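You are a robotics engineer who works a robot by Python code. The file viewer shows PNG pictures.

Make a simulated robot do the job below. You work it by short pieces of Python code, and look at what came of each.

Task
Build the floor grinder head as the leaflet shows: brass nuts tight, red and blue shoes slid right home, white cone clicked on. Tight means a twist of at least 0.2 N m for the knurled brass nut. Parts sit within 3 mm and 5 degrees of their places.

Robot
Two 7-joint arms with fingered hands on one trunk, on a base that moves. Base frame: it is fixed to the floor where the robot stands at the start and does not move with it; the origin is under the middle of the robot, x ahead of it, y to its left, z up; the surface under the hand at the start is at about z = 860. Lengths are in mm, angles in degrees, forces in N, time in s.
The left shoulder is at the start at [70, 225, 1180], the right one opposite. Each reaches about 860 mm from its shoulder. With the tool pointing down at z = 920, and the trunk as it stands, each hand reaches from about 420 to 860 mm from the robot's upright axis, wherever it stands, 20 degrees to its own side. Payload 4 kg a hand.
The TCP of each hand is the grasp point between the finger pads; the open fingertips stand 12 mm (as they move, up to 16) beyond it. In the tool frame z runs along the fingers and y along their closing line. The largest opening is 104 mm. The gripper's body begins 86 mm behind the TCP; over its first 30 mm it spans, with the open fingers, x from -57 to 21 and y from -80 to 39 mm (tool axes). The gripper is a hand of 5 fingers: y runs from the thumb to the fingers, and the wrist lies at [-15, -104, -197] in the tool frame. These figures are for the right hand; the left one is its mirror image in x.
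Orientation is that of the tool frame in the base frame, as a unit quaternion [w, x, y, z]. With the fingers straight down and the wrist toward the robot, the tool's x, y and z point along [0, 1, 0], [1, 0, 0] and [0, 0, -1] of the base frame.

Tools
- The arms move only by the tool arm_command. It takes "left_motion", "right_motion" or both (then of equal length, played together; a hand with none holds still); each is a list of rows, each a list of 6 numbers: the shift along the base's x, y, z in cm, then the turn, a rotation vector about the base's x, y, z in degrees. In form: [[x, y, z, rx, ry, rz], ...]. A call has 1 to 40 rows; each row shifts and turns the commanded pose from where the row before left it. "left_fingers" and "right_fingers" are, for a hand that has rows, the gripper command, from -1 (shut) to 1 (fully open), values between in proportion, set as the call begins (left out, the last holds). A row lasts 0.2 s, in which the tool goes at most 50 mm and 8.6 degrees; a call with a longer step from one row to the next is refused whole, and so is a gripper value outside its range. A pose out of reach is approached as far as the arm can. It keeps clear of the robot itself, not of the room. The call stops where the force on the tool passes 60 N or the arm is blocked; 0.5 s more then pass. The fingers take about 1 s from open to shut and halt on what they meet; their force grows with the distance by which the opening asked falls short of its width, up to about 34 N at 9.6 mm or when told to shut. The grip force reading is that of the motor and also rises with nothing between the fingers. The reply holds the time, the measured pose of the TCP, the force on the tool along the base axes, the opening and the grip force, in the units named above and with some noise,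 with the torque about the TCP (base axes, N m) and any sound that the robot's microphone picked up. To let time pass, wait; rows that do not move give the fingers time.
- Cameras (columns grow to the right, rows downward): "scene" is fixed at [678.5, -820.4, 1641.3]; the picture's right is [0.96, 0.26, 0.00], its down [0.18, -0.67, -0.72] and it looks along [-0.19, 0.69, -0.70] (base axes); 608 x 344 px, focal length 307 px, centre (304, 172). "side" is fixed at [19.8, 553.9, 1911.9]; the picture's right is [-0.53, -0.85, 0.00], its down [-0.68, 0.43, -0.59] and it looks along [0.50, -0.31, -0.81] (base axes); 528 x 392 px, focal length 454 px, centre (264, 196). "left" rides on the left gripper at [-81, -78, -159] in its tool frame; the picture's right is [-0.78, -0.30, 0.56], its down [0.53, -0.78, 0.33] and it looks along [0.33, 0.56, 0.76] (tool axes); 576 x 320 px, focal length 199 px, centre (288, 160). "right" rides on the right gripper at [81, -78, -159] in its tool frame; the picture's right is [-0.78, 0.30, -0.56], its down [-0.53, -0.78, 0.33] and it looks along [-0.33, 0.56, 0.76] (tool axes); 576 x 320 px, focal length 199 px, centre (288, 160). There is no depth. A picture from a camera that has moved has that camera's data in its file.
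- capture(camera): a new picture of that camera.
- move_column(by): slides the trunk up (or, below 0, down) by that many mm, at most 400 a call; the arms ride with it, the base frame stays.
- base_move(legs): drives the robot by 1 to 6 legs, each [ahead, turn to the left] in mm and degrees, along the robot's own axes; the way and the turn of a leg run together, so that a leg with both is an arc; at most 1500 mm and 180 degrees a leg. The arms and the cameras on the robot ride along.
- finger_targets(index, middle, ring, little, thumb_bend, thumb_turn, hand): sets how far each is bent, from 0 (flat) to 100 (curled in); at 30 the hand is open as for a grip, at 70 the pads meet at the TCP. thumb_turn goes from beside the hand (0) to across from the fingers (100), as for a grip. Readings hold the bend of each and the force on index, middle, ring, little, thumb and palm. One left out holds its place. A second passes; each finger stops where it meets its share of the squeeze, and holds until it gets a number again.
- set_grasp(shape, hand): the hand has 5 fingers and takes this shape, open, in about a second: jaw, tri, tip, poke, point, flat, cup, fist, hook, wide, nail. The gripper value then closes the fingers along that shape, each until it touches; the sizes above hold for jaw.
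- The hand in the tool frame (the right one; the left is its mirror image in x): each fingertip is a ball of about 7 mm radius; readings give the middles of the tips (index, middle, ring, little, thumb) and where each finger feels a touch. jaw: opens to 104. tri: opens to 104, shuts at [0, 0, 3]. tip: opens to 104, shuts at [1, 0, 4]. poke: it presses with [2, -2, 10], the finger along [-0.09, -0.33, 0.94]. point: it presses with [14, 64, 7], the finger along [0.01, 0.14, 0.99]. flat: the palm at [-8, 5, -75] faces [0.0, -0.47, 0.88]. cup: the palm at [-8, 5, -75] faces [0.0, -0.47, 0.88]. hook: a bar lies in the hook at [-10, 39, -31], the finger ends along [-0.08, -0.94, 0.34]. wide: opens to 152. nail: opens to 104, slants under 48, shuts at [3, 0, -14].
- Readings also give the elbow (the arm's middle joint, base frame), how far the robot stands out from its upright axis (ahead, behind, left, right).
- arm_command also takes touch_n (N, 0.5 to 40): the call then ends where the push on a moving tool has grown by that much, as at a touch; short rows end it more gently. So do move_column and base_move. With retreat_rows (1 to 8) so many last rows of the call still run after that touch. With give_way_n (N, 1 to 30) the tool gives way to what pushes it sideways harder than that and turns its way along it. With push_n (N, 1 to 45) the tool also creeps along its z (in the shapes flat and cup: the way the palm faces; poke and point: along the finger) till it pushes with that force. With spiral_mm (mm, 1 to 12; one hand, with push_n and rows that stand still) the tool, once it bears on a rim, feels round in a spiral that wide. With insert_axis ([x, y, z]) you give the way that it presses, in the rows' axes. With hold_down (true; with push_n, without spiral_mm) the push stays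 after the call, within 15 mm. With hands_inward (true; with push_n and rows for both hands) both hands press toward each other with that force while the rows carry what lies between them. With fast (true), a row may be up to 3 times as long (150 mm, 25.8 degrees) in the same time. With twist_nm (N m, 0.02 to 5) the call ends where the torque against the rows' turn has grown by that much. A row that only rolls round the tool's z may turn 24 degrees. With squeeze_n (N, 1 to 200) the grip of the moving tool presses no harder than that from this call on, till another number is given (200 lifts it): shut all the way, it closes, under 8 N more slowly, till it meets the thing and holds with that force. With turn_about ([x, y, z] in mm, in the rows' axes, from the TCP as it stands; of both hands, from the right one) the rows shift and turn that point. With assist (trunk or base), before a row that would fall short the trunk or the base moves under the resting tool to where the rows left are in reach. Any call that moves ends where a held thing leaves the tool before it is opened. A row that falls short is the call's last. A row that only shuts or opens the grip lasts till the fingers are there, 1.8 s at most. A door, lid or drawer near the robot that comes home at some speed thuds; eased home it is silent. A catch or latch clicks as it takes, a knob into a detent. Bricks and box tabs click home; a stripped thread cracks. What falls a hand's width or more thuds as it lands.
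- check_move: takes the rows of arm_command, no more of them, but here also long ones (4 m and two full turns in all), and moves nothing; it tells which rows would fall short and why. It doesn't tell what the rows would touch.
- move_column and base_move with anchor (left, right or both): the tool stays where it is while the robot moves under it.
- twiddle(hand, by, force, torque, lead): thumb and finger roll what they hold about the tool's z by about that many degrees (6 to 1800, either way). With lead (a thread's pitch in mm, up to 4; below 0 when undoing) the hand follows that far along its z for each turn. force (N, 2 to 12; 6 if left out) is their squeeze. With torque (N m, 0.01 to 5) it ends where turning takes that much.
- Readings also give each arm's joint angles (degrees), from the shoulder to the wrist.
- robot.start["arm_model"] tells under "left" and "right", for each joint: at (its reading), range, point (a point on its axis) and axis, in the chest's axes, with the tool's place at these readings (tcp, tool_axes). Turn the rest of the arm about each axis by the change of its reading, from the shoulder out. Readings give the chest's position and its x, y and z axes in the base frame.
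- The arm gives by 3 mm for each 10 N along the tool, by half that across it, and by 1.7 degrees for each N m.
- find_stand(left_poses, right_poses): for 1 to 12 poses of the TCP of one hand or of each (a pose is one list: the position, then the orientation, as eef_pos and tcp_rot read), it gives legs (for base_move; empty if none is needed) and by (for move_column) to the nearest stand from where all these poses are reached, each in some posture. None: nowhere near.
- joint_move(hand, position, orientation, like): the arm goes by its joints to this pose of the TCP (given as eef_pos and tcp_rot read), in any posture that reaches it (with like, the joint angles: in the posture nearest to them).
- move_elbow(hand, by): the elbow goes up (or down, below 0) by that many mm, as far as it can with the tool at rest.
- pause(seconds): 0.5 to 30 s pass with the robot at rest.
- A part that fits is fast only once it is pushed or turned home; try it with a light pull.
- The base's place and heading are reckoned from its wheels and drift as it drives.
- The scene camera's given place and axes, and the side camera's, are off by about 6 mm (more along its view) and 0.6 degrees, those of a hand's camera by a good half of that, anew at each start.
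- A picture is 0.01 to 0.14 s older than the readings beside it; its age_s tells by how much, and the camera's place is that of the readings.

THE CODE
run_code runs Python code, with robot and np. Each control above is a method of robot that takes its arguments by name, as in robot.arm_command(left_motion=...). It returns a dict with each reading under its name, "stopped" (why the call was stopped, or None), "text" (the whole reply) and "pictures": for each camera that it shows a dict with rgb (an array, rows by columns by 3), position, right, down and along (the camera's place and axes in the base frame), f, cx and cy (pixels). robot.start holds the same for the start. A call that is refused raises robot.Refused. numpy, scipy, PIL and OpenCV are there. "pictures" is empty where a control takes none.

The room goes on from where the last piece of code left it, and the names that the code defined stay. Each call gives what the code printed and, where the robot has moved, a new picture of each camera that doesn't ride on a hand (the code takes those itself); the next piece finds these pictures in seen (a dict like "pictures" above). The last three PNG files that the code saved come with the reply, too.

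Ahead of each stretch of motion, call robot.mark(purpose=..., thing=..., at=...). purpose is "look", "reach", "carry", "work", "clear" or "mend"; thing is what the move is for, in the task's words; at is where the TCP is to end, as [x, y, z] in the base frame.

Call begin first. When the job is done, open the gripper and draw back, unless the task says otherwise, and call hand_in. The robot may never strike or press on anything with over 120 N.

Request:
begin()

```text
The code runs in /workdir/runs/start0.
t: 0.0
left_eef_pos: [542.2, 311.9, 1148.9]
left_tcp_rot: [0.0, 0.707, 0.707, 0.001]
left_force: [-0.2, 0.0, 0.2]
left_torque: [0.01, -0.02, 0.02]
left_gripper_width: 103.7
left_finger_force: 0.0
left_shape: jaw
left_bend: [30.0, 30.0, 30.0, 30.0, 30.0, 97.0]
left_finger forces: [0.1, 0.0, 0.0, 0.1, 0.0, 0.0]
left_fingertips: [[-6.2, 58.1, 3.2], [11.4, 58.6, 3.8], [27.5, 59.4, 0.1], [43.3, 56.4, -18.4], [0.3, -58.6, 2.3]]
left_joint angles: [66.8, 46.0, -22.8, 106.2, 56.0, -112.1, 29.8]
left_elbow: [291.9, 456.3, 1103.4]
right_eef_pos: [593.7, -144.7, 1157.2]
right_tcp_rot: [0.0, 0.707, 0.707, 0.0]
right_force: [0.7, 0.1, -0.7]
right_torque: [0.01, 0.0, 0.01]
right_gripper_width: 103.6
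right_finger_force: 0.1
right_shape: jaw
right_bend: [30.0, 30.0, 30.0, 30.0, 30.0, 97.0]
right_finger forces: [0.1, 0.1, 0.0, 0.0, 0.0, 0.0]
right_fingertips: [[6.0, 58.0, 2.3], [-12.1, 59.8, 3.4], [-27.6, 58.9, 0.2], [-42.3, 57.6, -18.4], [0.0, -59.3, 2.9]]
right_joint angles: [94.7, 34.5, -64.7, 95.8, -115.6, 97.5, -126.3]
right_elbow: [353.6, -397.8, 1211.9]
trunk travel left (down, up): [-675.0, 265.0]
robot x, y, heading: [-0.2, -2.0, -0.2]
stands out: [670.0, 270.0, 538.0, 475.0]
chest position: [0.7, -0.5, 1179.8]
chest axes: [[1.0, 0.0, -0.0002], [0.0, 1.0, -0.0001], [0.0002, 0.0001, 1.0]]
at 0 s; pictures: scene, side
```

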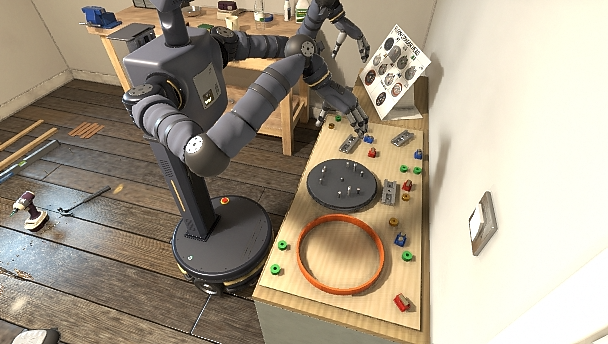

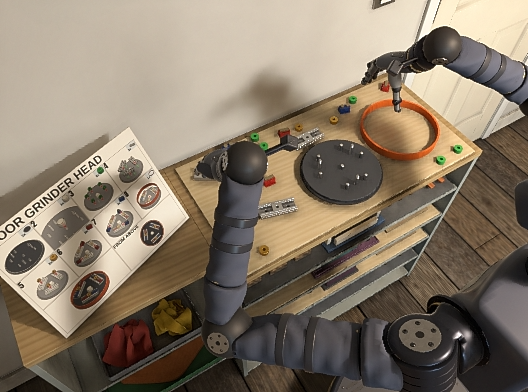

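```python
from PIL import Image
import json
print(robot.start.keys())
def save(p,name,scale=1,crop=None):
    im=Image.fromarray(p['rgb'] if isinstance(p,dict) else p)
    if crop: im=im.crop(crop)
    if scale!=1: im=im.resize((int(im.width*scale),int(im.height*scale)),Image.LANCZOS)
    im.save(name)
L=robot.capture(camera='left'); R=robot.capture(camera='right')
print(L['text'])
print(L['pictures']['left'].keys())
save(L['pictures']['left'],'l.png',2); save(R['pictures']['right'],'r.png',2)
save(robot.start['pictures']['side'],'s.png',5,(0,110,200,345))
print(robot.start['arm_model'])
```

```text
dict_keys(['stopped', 'text', 't', 'left_eef_pos', 'left_tcp_rot', 'left_force', 'left_torque', 'left_gripper_width', 'left_finger_force', 'left_shape', 'left_bend', 'left_finger forces', 'left_fingertips', 'left_joint angles', 'left_elbow', 'right_eef_pos', 'right_tcp_rot', 'right_force', 'right_torque', 'right_gripper_width', 'right_finger_force', 'right_shape', 'right_bend', 'right_finger forces', 'right_fingertips', 'right_joint angles', 'right_elbow', 'trunk travel left (down, up)', 'robot x, y, heading', 'stands out', 'chest position', 'chest axes', 'pictures', 'arm_model'])
taken
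dict_keys(['position', 'right', 'down', 'along', 'f', 'cx', 'cy', 'age_s', 'rgb'])
{'left': {'at': [66.8, 46.03, -22.81, 106.24, 56.02, -112.09, 29.76], 'range': [[-66.0, 170.0], [-23.0, 147.0], [-147.0, 147.0], [2.0, 144.0], [-164.0, 164.0], [-115.0, 115.0], [-172.0, 172.0]], 'point': [[69.8, 154.9, 0.1], [69.8, 224.9, 0.1], [132.9, 296.2, -27.0], [292.8, 457.1, -75.3], [349.8, 423.8, 1.4], [437.5, 326.8, 166.7], [470.6, 326.8, 122.8]], 'axis': [[0.0, -1.0, -0.0001], [0.3937, -0.0001, 0.9192], [-0.6382, -0.7197, 0.2733], [0.4572, -0.6399, -0.6176], [-0.4162, 0.4597, -0.7845], [-0.3962, -0.8682, -0.2986], [-0.6018, -0.0001, 0.7986]], 'slides': [False, False, False, False, False, False, False], 'tcp': [541.9, 311.9, -30.5], 'tool_axes': [[-0.0002, 1.0, -0.0001], [1.0, 0.0002, 0.0], [0.0, -0.0001, -1.0]]}, 'right': {'at': [94.75, 34.51, -64.75, 95.76, -115.63, 97.54, -126.35], 'range': [[-66.0, 170.0], [-23.0, 147.0], [-147.0, 147.0], [2.0, 144.0], [-164.0, 164.0], [-115.0, 115.0], [-172.0, 172.0]], 'point': [[69.8, -155.1, 0.1], [69.8, -225.1, 0.1], [151.1, -281.2, 6.8], [350.3, -397.1, 32.0], [406.3, -327.7, 79.7], [488.6, -159.4, 176.4], [521.7, -159.4, 132.5]], 'axis': [[0.0, -1.0, -0.0001], [0.0829, 0.0001, -0.9966], [0.8212, -0.5665, 0.0683], [-0.3159, -0.3516, 0.8813], [0.3904, 0.7984, 0.4585], [-0.6431, 0.5928, -0.4847], [0.6019, 0.0, -0.7986]], 'slides': [False, False, False, False, False, False, False], 'tcp': [593.0, -144.4, -20.9], 'tool_axes': [[0.0001, 1.0, 0.0001], [1.0, -0.0001, 0.0001], [0.0001, 0.0001, -1.0]]}}
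at 0 s; pictures: l.png, r.png, s.png
```

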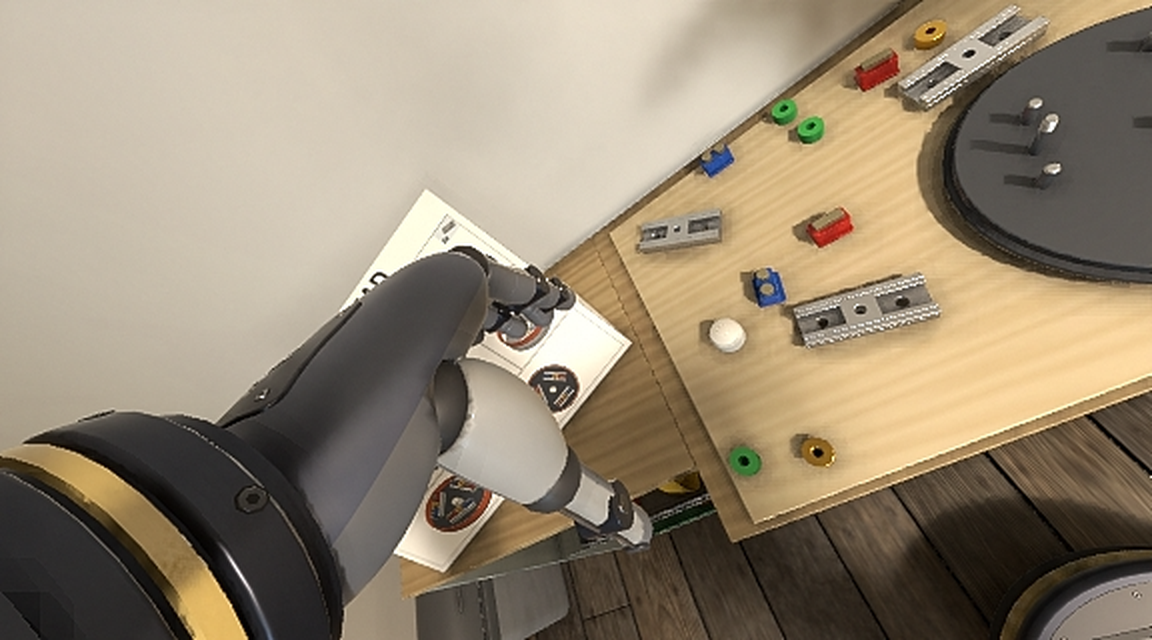

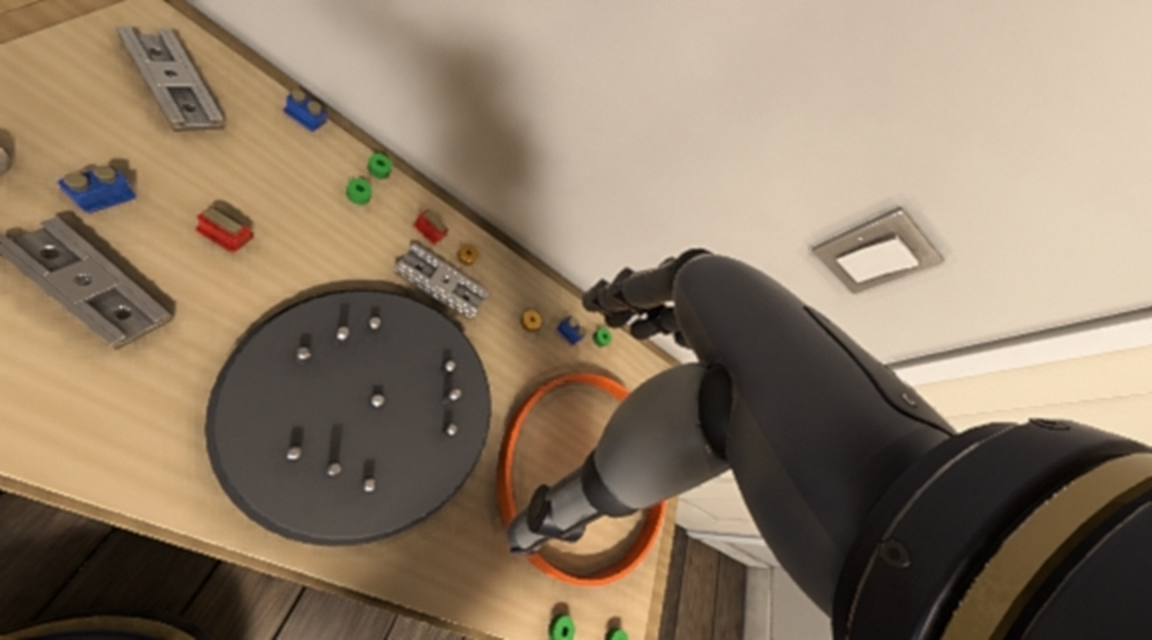

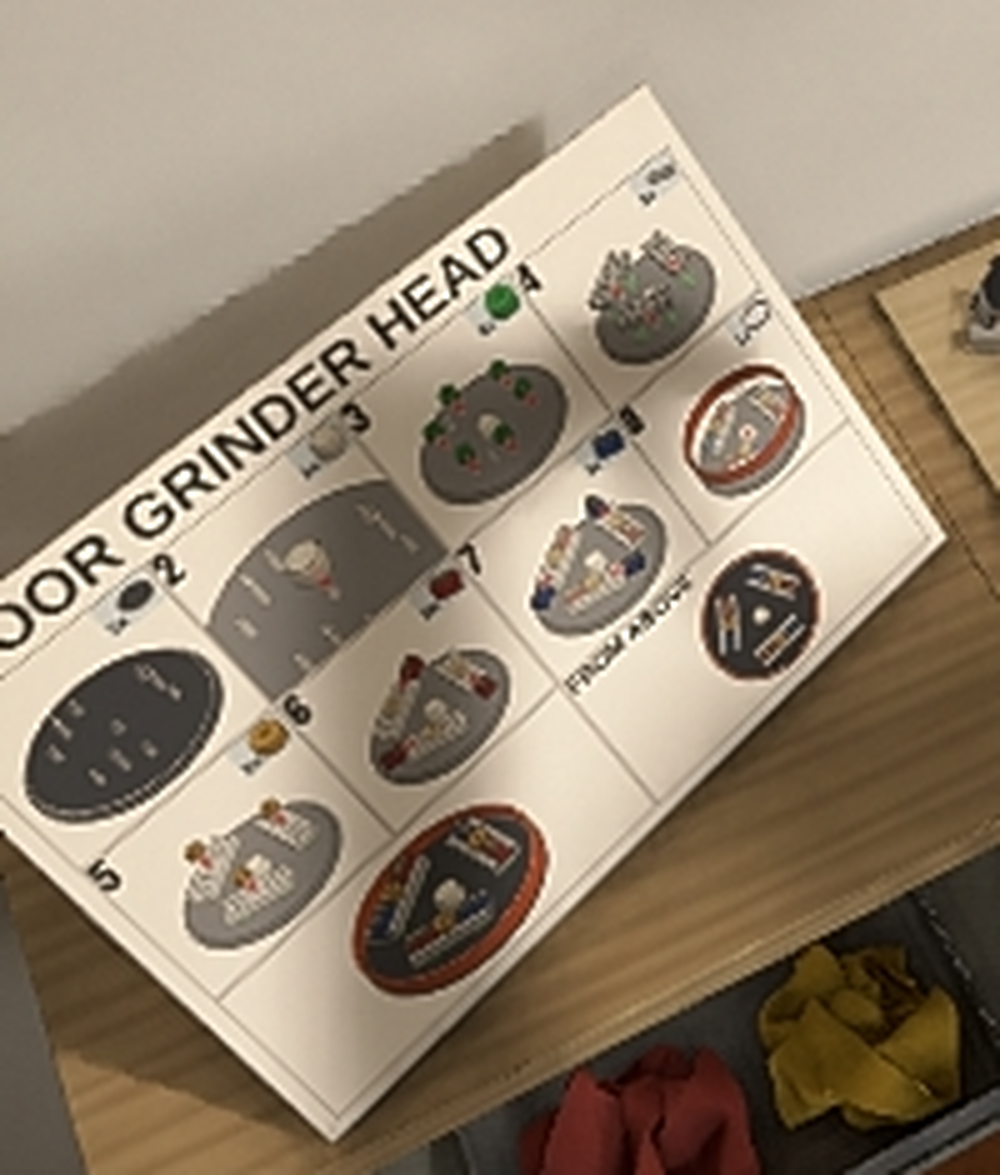

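```python
import cv2
from scipy.spatial.transform import Rotation as Rot
def cap(cam,n=1):
    ps=[robot.capture(camera=cam)['pictures'][cam] for i in range(n)]
    p=dict(ps[-1]); 
    p['rgb']=np.clip(np.mean([q['rgb'].astype(float) for q in ps],0)+.5,0,255).astype(np.uint8)
    for k in ['position','right','down','along']:
        p[k]=np.mean([np.array(q[k],float) for q in ps],0)
    return p
def proj(p,X):
    X=np.atleast_2d(np.array(X,float))-np.array(p['position'])
    z=X@np.array(p['along'])
    return np.stack([p['cx']+p['f']*(X@np.array(p['right']))/z,p['cy']+p['f']*(X@np.array(p['down']))/z],1)
def ray(p,u,v):
    d=np.array(p['along'])+np.array(p['right'])*(u-p['cx'])/p['f']+np.array(p['down'])*(v-p['cy'])/p['f']
    return d/np.linalg.norm(d)
def onz(p,u,v,z):
    d=ray(p,u,v);o=np.array(p['position']);return o+d*(z-o[2])/d[2]
def tri(*obs):
    A=np.zeros((3,3));b=np.zeros(3)
    for p,u,v in obs:
        d=ray(p,u,v);M=np.eye(3)-np.outer(d,d);A+=M;b+=M@np.array(p['position'])
    X=np.linalg.solve(A,b)
    return X,[np.round(proj(p,X)[0]-[u,v],1) for p,u,v in obs]
P0={c:cap(c,8) for c in ['scene','side','left','right']}
for c in P0: print(c,{k:v for k,v in P0[c].items() if k!='rgb'})
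save(P0['scene'],'a.png',5,(240,90,440,344))
save(P0['side'],'b.png',4,(170,60,490,280))
save(P0['scene'],'c.png',9,(350,15,440,125))
```

```text
scene {'position': array([ 678.5, -820.4, 1641.3]), 'right': array([0.965 , 0.2623, 0.    ]), 'down': array([ 0.1823, -0.6709, -0.7187]), 'along': array([-0.1885,  0.6936, -0.6953]), 'f': 307.4, 'cx': 304.0, 'cy': 172.0, 'age_s': 0.129}
side {'position': array([  19.8,  553.9, 1911.9]), 'right': array([-0.5324, -0.8465,  0.    ]), 'down': array([-0.6847,  0.4306, -0.5881]), 'along': array([ 0.4978, -0.3131, -0.8088]), 'f': 454.3, 'cx': 264.0, 'cy': 196.0, 'age_s': 0.107}
left {'position': array([ 464.5,  229.8, 1309.1]), 'right': array([-0.2958, -0.7771, -0.5555]), 'down': array([-0.7776,  0.5336, -0.3326]), 'along': array([ 0.5549,  0.3336, -0.7621]), 'f': 199.1, 'cx': 288.0, 'cy': 160.0, 'age_s': 0.11}
right {'position': array([ 513.8,  -61.9, 1317.2]), 'right': array([ 0.2973, -0.776 ,  0.5562]), 'down': array([-0.7761, -0.5358, -0.3326]), 'along': array([ 0.556 , -0.3328, -0.7616]), 'f': 199.1, 'cx': 288.0, 'cy': 160.0, 'age_s': 0.104}
at 0 s; pictures: a.png, b.png, c.png
```

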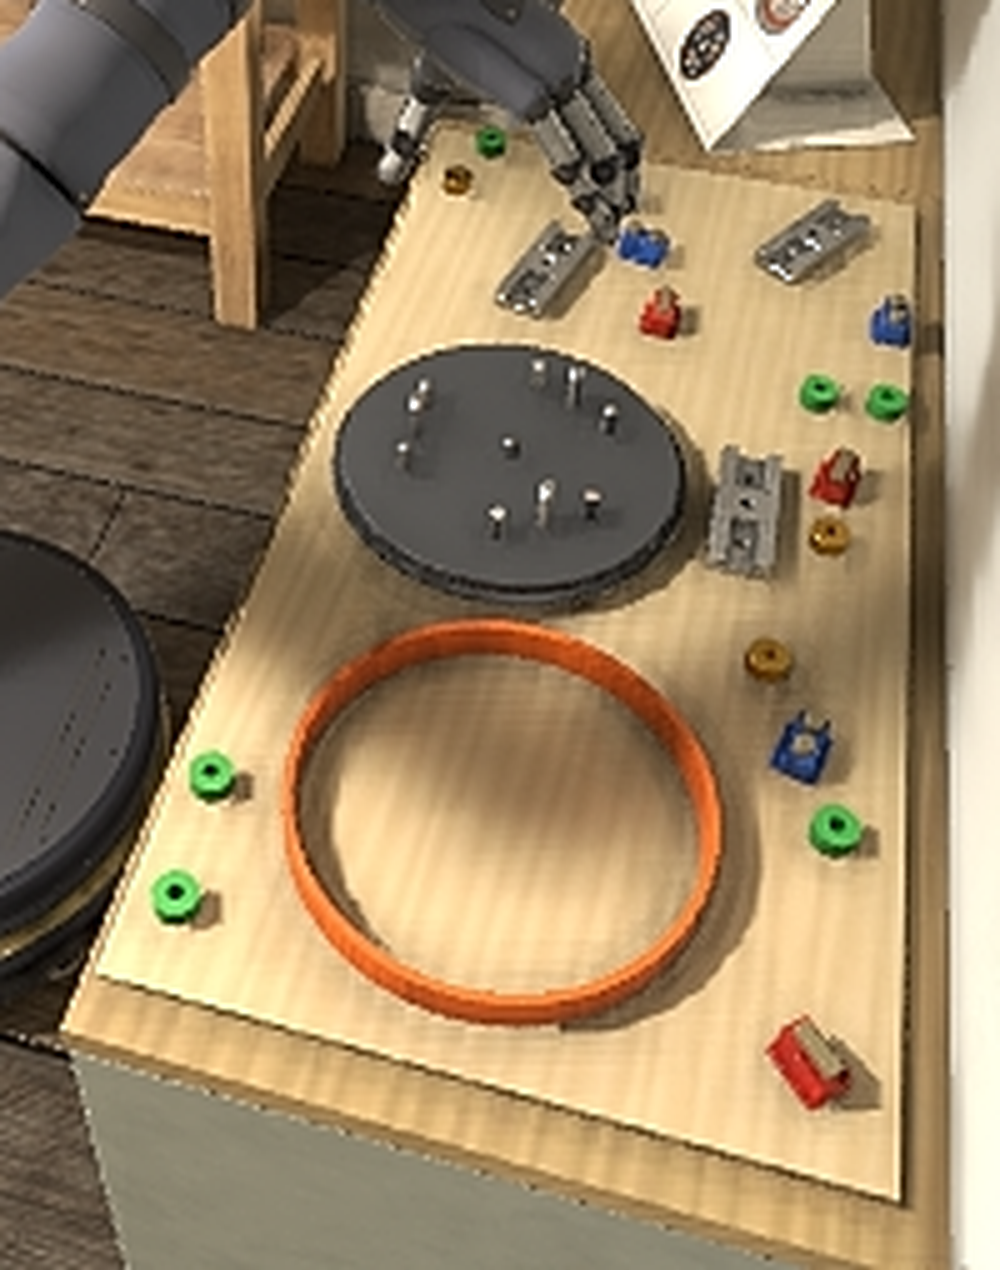

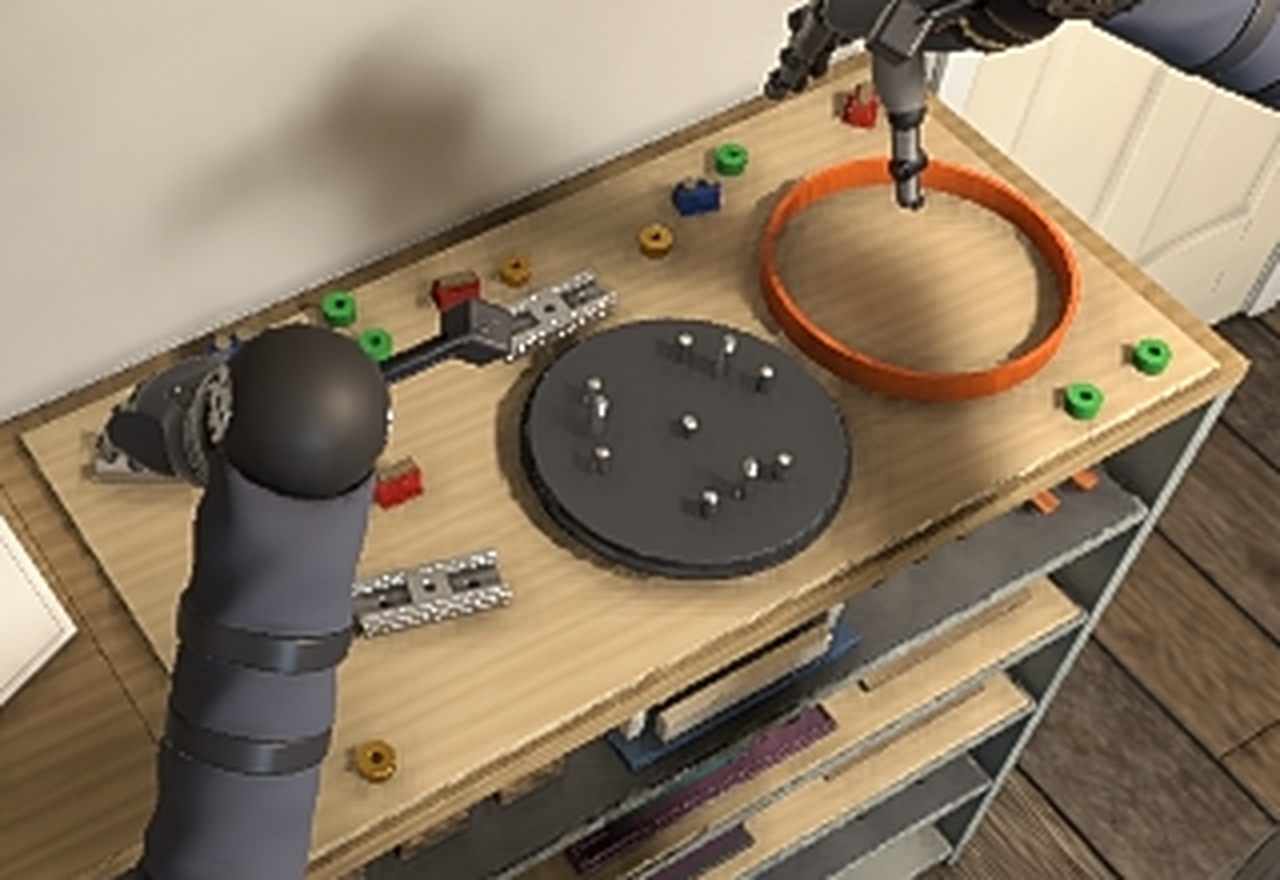

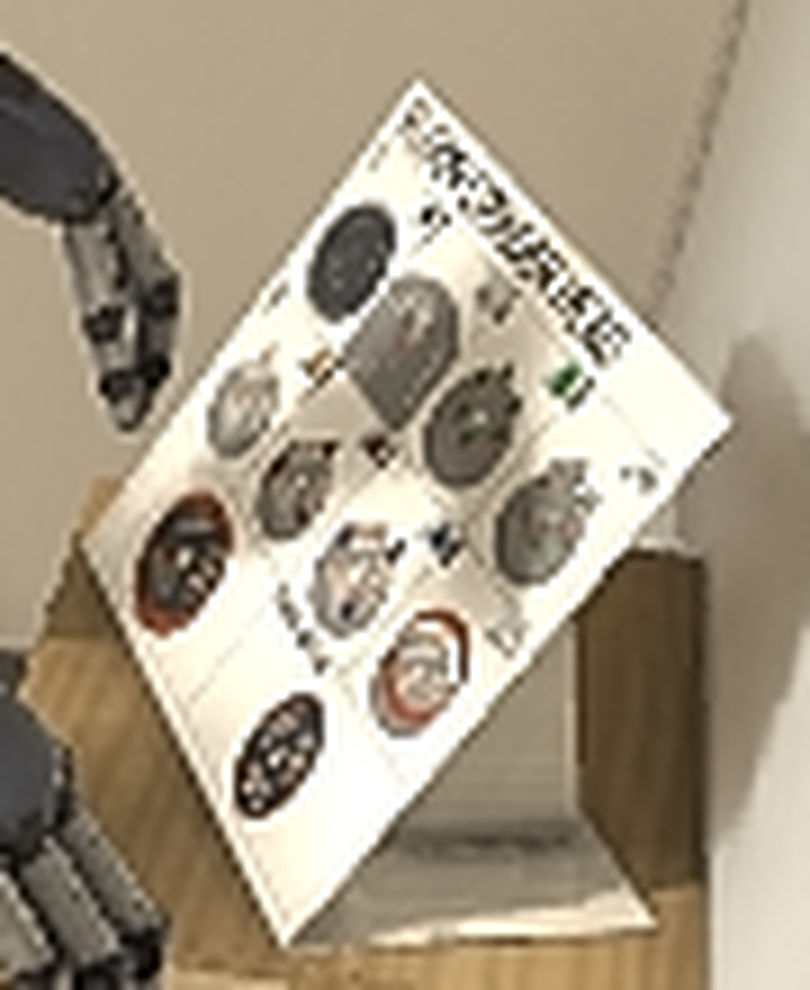

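```python
save(P0['left'],'a.png',5,(300,0,576,270))
save(P0['right'],'b.png',5,(0,0,290,280))
save(P0['left'],'c.png',10,(190,150,320,290))
```

```text
at 0 s; pictures: a.png, b.png, c.png
```

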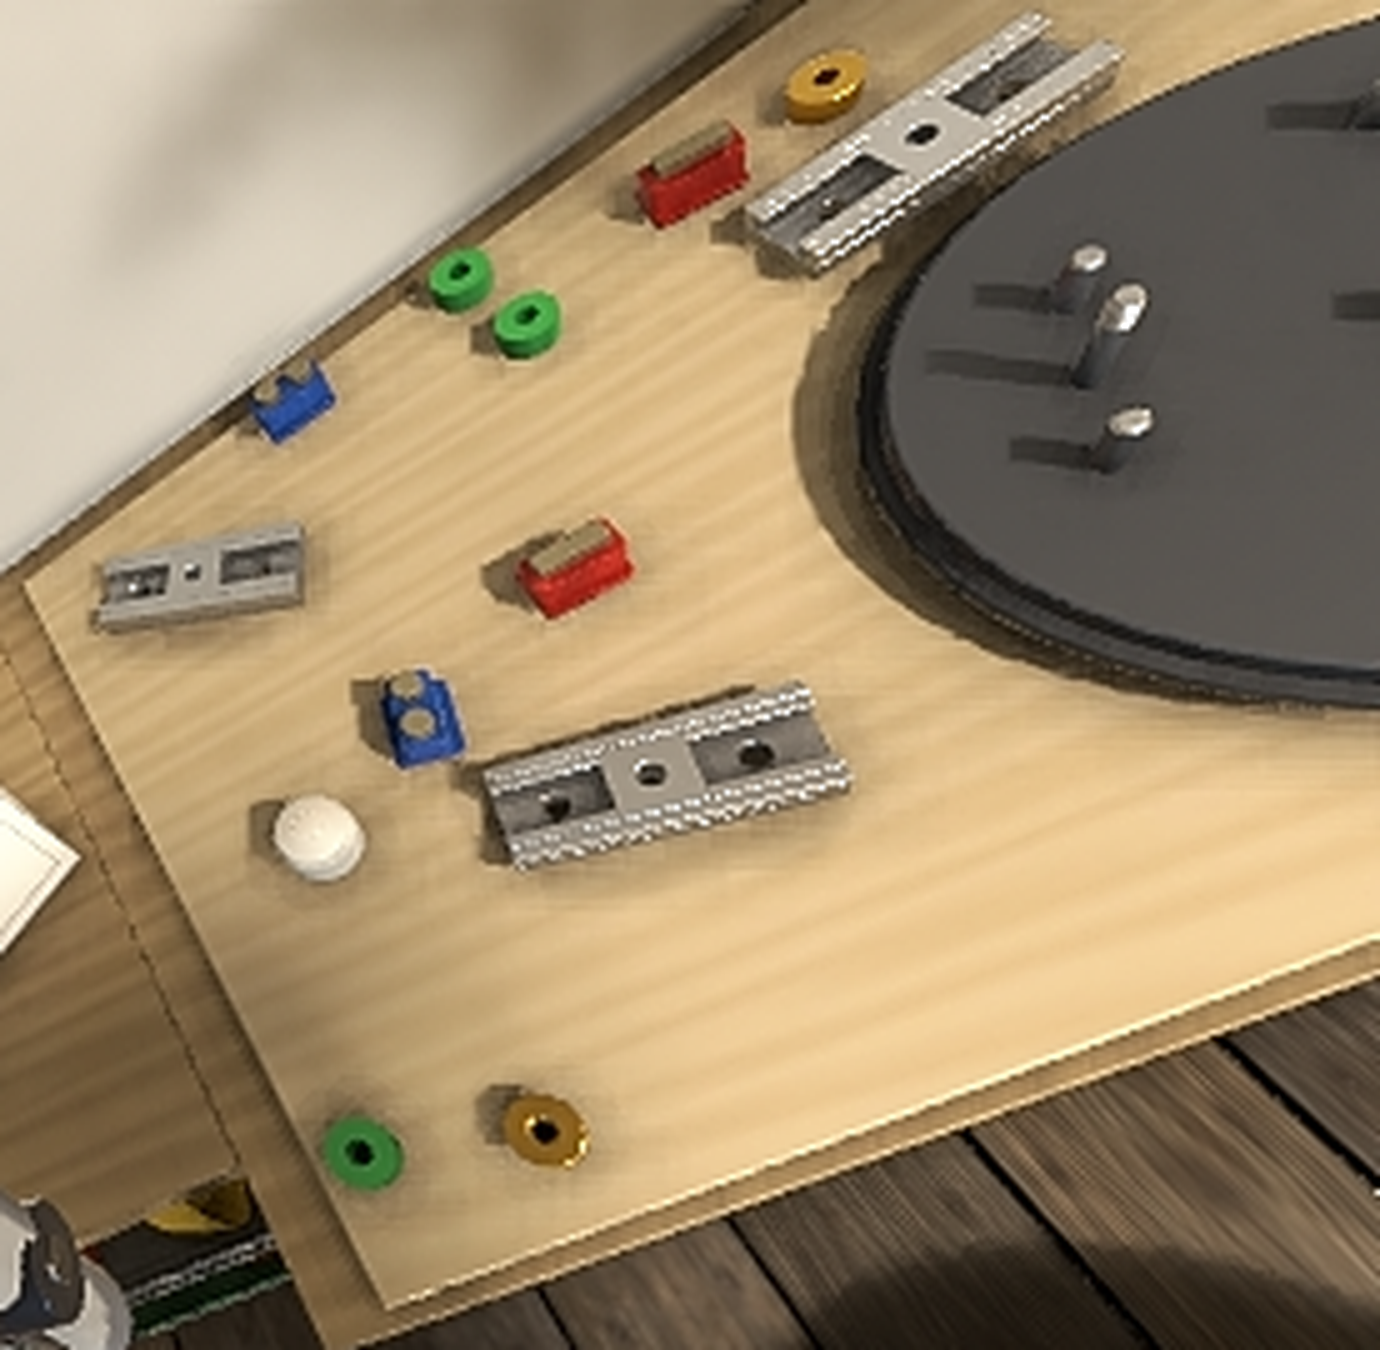

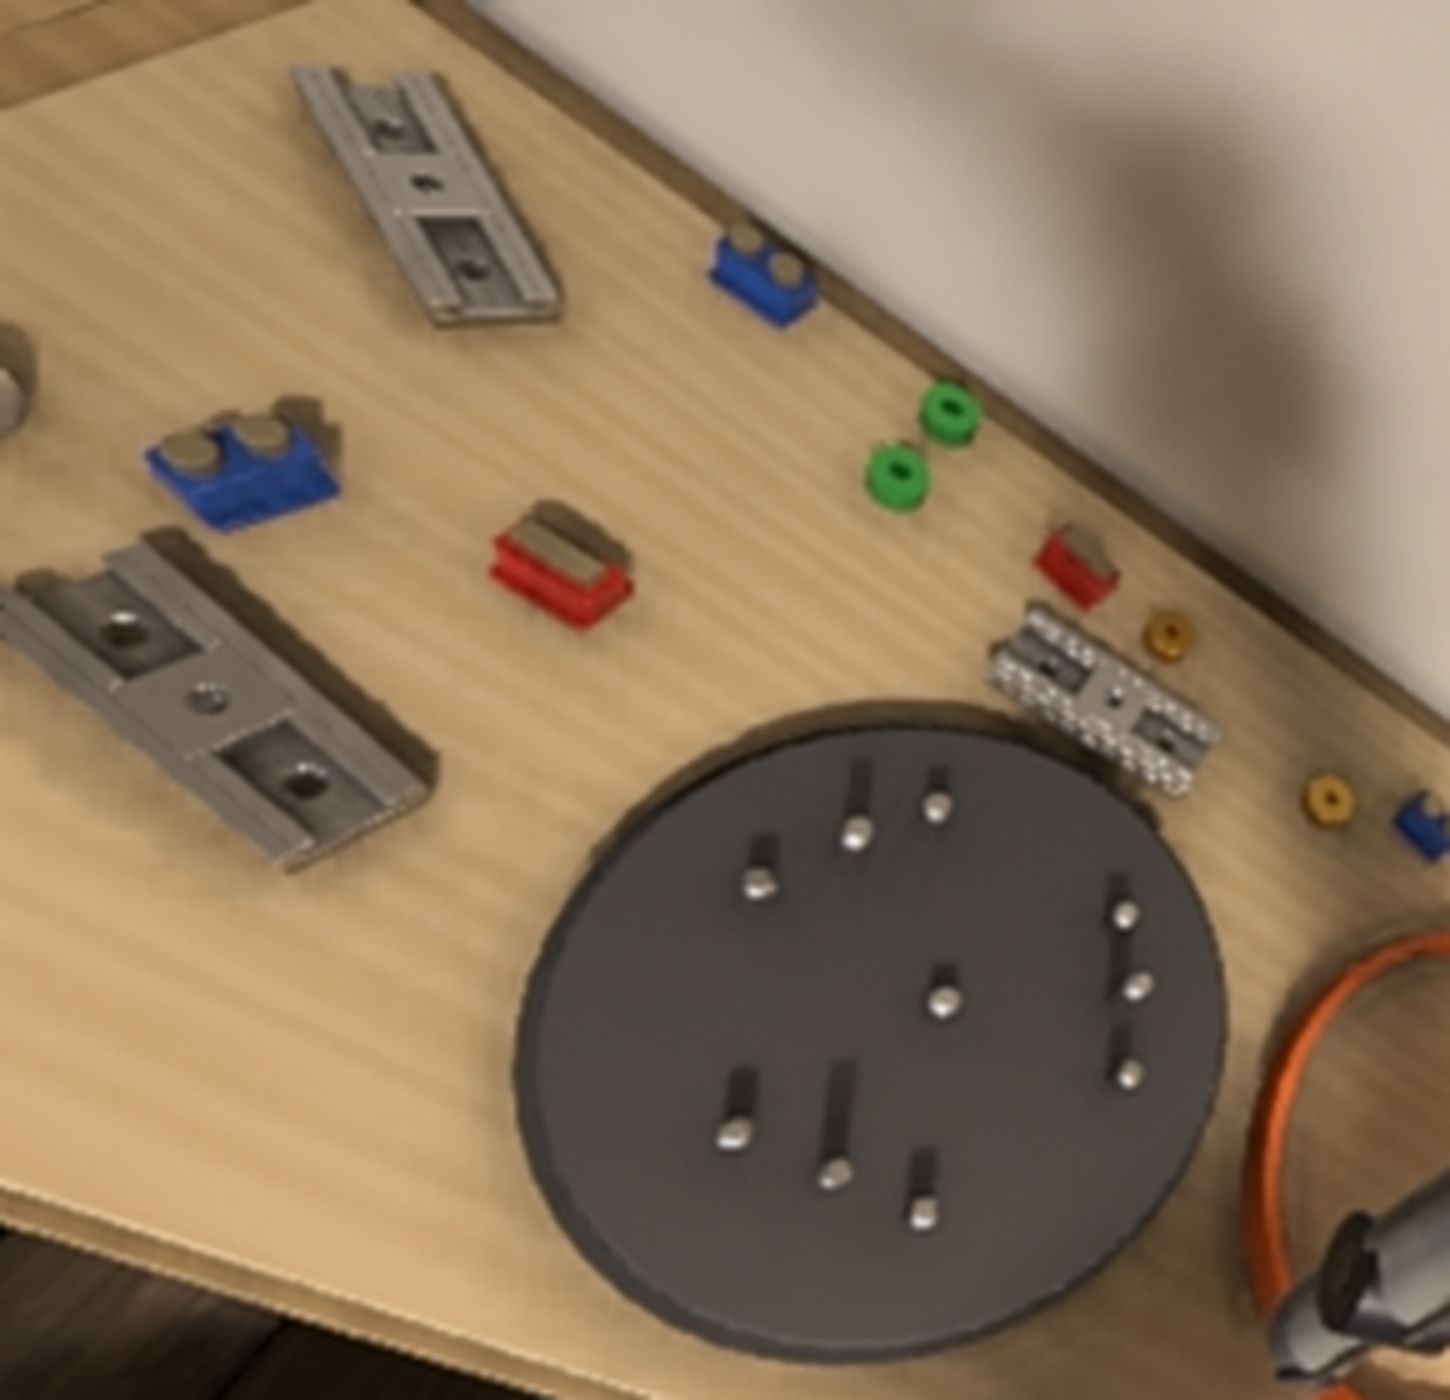

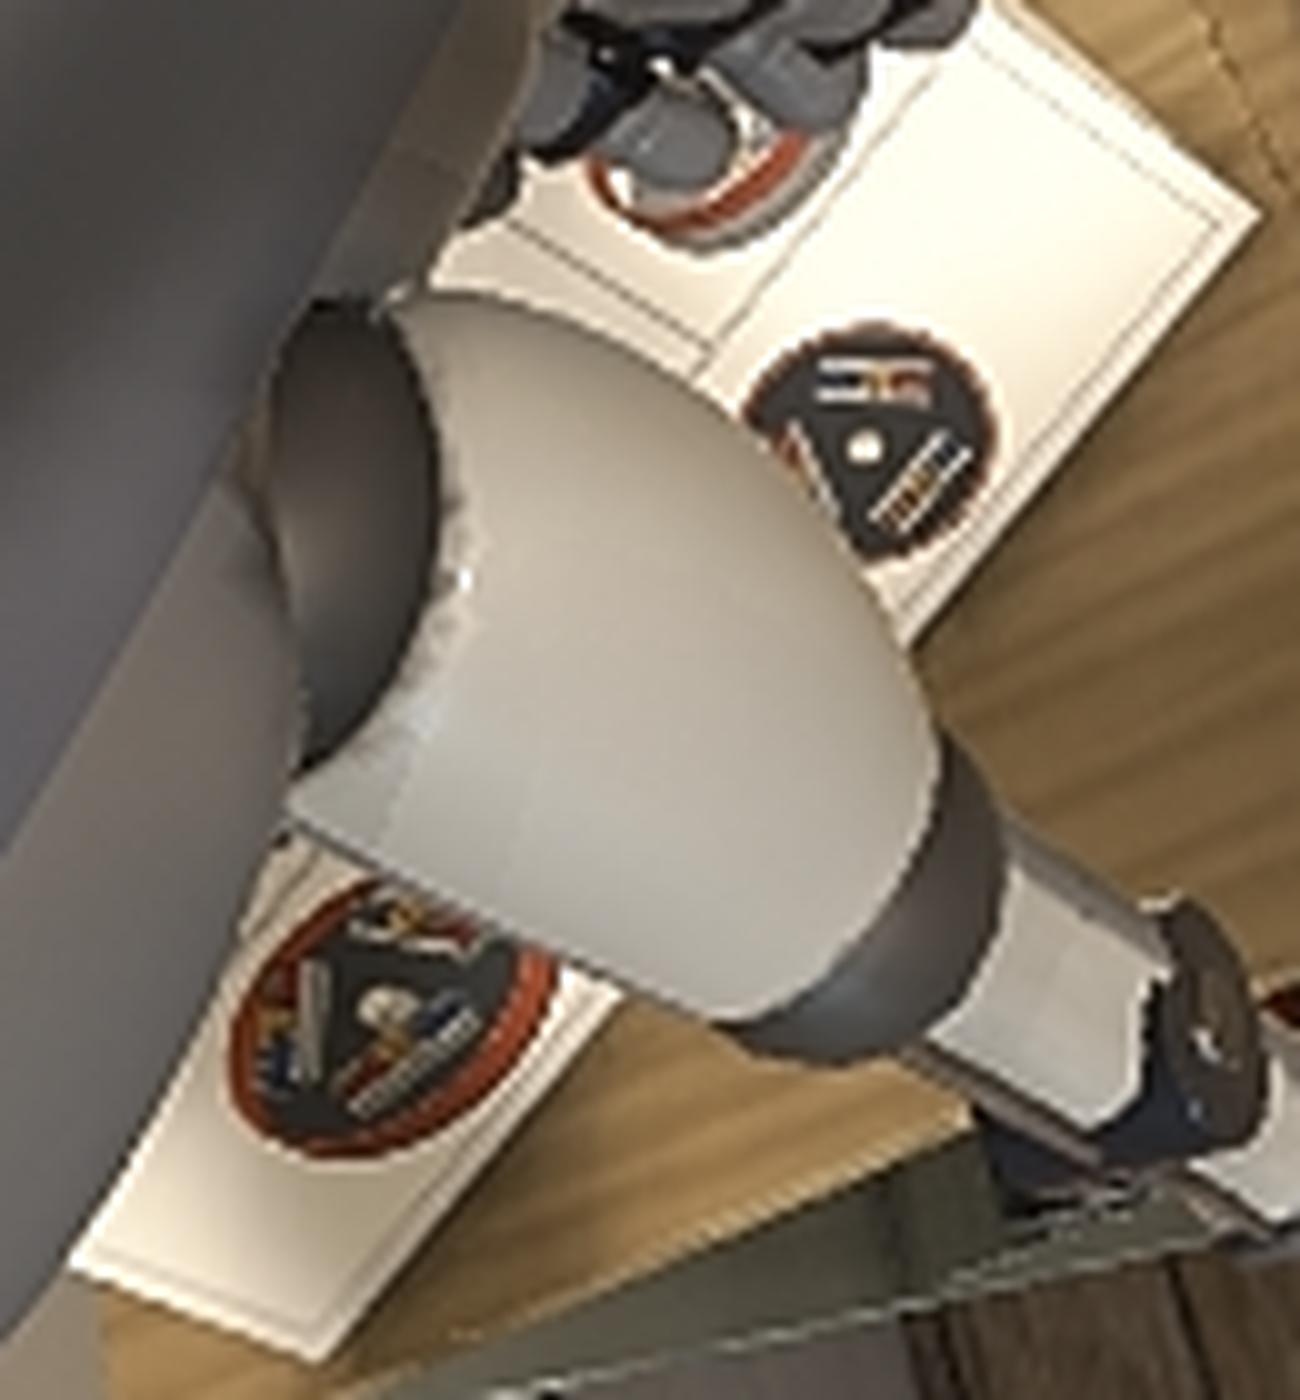

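```python
from scipy.optimize import least_squares
def cv(d,x0,y0,s): return {k:(x0+v[0]/s,y0+v[1]/s) for k,v in d.items()}
O={}
O['scene']=cv(dict(gA=(490,139),nA=(458,178),gB=(818,389),gC=(886,399),nB=(830,533),nC=(769,657),gD=(837,824),gE=(211,771),gF=(175,891),c=(510,443),p1=(540,368),s1=(575,376),p2=(609,414),p3=(592,499),s2=(546,489),p4=(497,515),p5=(403,450),s3=(416,402),p6=(423,387),bNR=(97,976),bFR=(902,1200),bFL=(914,207),r3=(748,503)),240,90,5)
O['side']=cv(dict(nA=(376,758),gB=(376,340),gC=(339,303),nB=(515,267),nC=(655,236),gD=(731,155),gE=(1084,396),gF=(1152,352),c=(690,423),p1=(602,454),s1=(600,407),p2=(595,385),p3=(685,340),s2=(729,344),p4=(766,373),p5=(784,461),s3=(751,467),p6=(710,497),bFL=(22,437),bNR=(1220,367),r3=(547,308),r1=(429,587)),170,60,4)
O['left']=cv(dict(gA=(361,1153),nA=(545,1131),gB=(528,315),gC=(460,272),nB=(826,78),p1=(1132,420),s1=(1127,300),p2=(1087,258),bFL=(25,583),r1=(651,773),r2=(192,571),r3=(922,134)),300,0,5)
O['right']=cv(dict(gB=(900,470),gC=(952,407),nB=(1171,632),nC=(1331,798),c=(944,1000),p1=(758,884),s1=(856,833),p2=(937,805),p3=(1125,914),s2=(1137,986),p4=(1129,1075),p5=(924,1213),s3=(835,1174),p6=(734,1133),r1=(207,697),r2=(427,182),r3=(1115,696)),0,0,5)
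def adj(p,x):
    q=dict(p);R=Rot.from_rotvec(np.radians(x[3:6])).as_matrix()
    q['position']=np.array(p['position'])+x[:3]
    for k in ['right','down','along']: q[k]=R@np.array(p[k])
    return q
cams=list(O); names=sorted({k for c in O for k in O[c] if sum(k in O[d] for d in O)>1})
X0=np.array([tri(*[(P0[c],*O[c][k]) for c in O if k in O[c]])[0] for k in names])
def res(x):
    r=[];X=x[24:].reshape(-1,3)
    for i,c in enumerate(cams):
        q=adj(P0[c],x[6*i:6*i+6]);s=1 if i<2 else .55
        r+=list(x[6*i:6*i+3]/(4*s))+list(x[6*i+3:6*i+6]/(.4*s))
        for k in O[c]:
            if k in names: r+=list((proj(q,X[names.index(k)])[0]-O[c][k])/.35)
    return np.array(r)
s=least_squares(res,np.r_[np.zeros(24),X0.ravel()],loss='soft_l1')
print(np.round(s.x[:24].reshape(4,6),2),np.sqrt(np.mean(s.fun**2)))
W={k:s.x[24:].reshape(-1,3)[i] for i,k in enumerate(names)}
for k in W: print(k,np.round(W[k],1))
Q0={c:adj(P0[c],s.x[6*i:6*i+6]) for i,c in enumerate(cams)}
CAL={c:s.x[6*i:6*i+6] for i,c in enumerate(cams)}
```

```text
[[-0.57  1.06  2.55  0.14  0.12  0.13]
 [-0.04 -2.58  1.05 -0.17  0.22  0.33]
 [-1.11  0.73 -1.09  0.04 -0.14 -0.  ]
 [ 1.38 -0.35  0.02  0.02  0.03 -0.45]] 0.5308083301071006
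bFL [878.8 320.4 872.1]
bNR [ 463.5 -488.4  869.8]
c [607.1 -82.7 911.6]
gA [522.3 303.8 888.7]
gB [809.8  55.4 887.1]
gC [857.7  58.9 885.9]
gD [ 833.  -304.4  886.2]
gE [ 487.7 -363.8  887.1]
gF [ 492.6 -439.6  886.9]
nA [505.3 244.3 885.2]
nB [822.6 -81.3 883.3]
nC [ 790.7 -194.8  883.9]
p1 [613.9 -10.1 916.9]
p2 [668.4 -42.1 917.3]
p3 [ 667.6 -124.4  917.3]
p4 [ 611.2 -155.3  917.9]
p5 [ 541.2 -113.8  917.7]
p6 [542.  -50.2 918.1]
r1 [597.8 144.4 888.2]
r2 [799.  237.9 888.2]
r3 [768.1 -74.6 889. ]
s1 [640.6 -26.3 931.5]
s2 [ 638.4 -139.1  933.1]
s3 [541.2 -81.8 932.1]
at 0 s; pictures: none, as the robot has not moved
```

```python
def ortho(p,z,x0,x1,y0,y1,s=2,grid=20):
    # picture: up=+x, left=+y
    ys=y1-(np.arange(int((y1-y0)*s))+.5)/s; xs=x1-(np.arange(int((x1-x0)*s))+.5)/s
    Y,X=np.meshgrid(ys,xs); uv=proj(p,np.c_[X.ravel(),Y.ravel(),np.full(X.size,z)])-.5
    im=cv2.remap(p['rgb'],uv[:,0].reshape(X.shape).astype('f4'),uv[:,1].reshape(X.shape).astype('f4'),cv2.INTER_CUBIC)
    if grid:
        ov=im.copy()
        for x in range(int(np.ceil(x0/grid))*grid,int(x1)+1,grid):
            r=int((x1-x)*s);cv2.line(ov,(0,r),(im.shape[1],r),(0,255,255),1)
        for y in range(int(np.ceil(y0/grid))*grid,int(y1)+1,grid):
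            c=int((y1-y)*s);cv2.line(ov,(c,0),(c,im.shape[0]),(0,255,255),1)
        im=cv2.addWeighted(im,.75,ov,.25,0)
        for x in range(int(np.ceil(x0/grid))*grid,int(x1)+1,grid):
            cv2.putText(im,str(x),(2,int((x1-x)*s)-2),0,.4,(255,255,0),1)
        for y in range(int(np.ceil(y0/grid))*grid,int(y1)+1,grid):
            cv2.putText(im,str(y),(int((y1-y)*s)+2,12),0,.4,(255,255,0),1)
    return im
save(ortho(Q0['left'],888,470,900,-130,340,3),'a.png')
save(ortho(Q0['right'],888,470,900,-230,300,2.7),'b.png')
save(ortho(Q0['scene'],888,450,900,-510,60,2.6),'c.png')
```

```text
at 0 s; pictures: a.png, b.png, c.png
```

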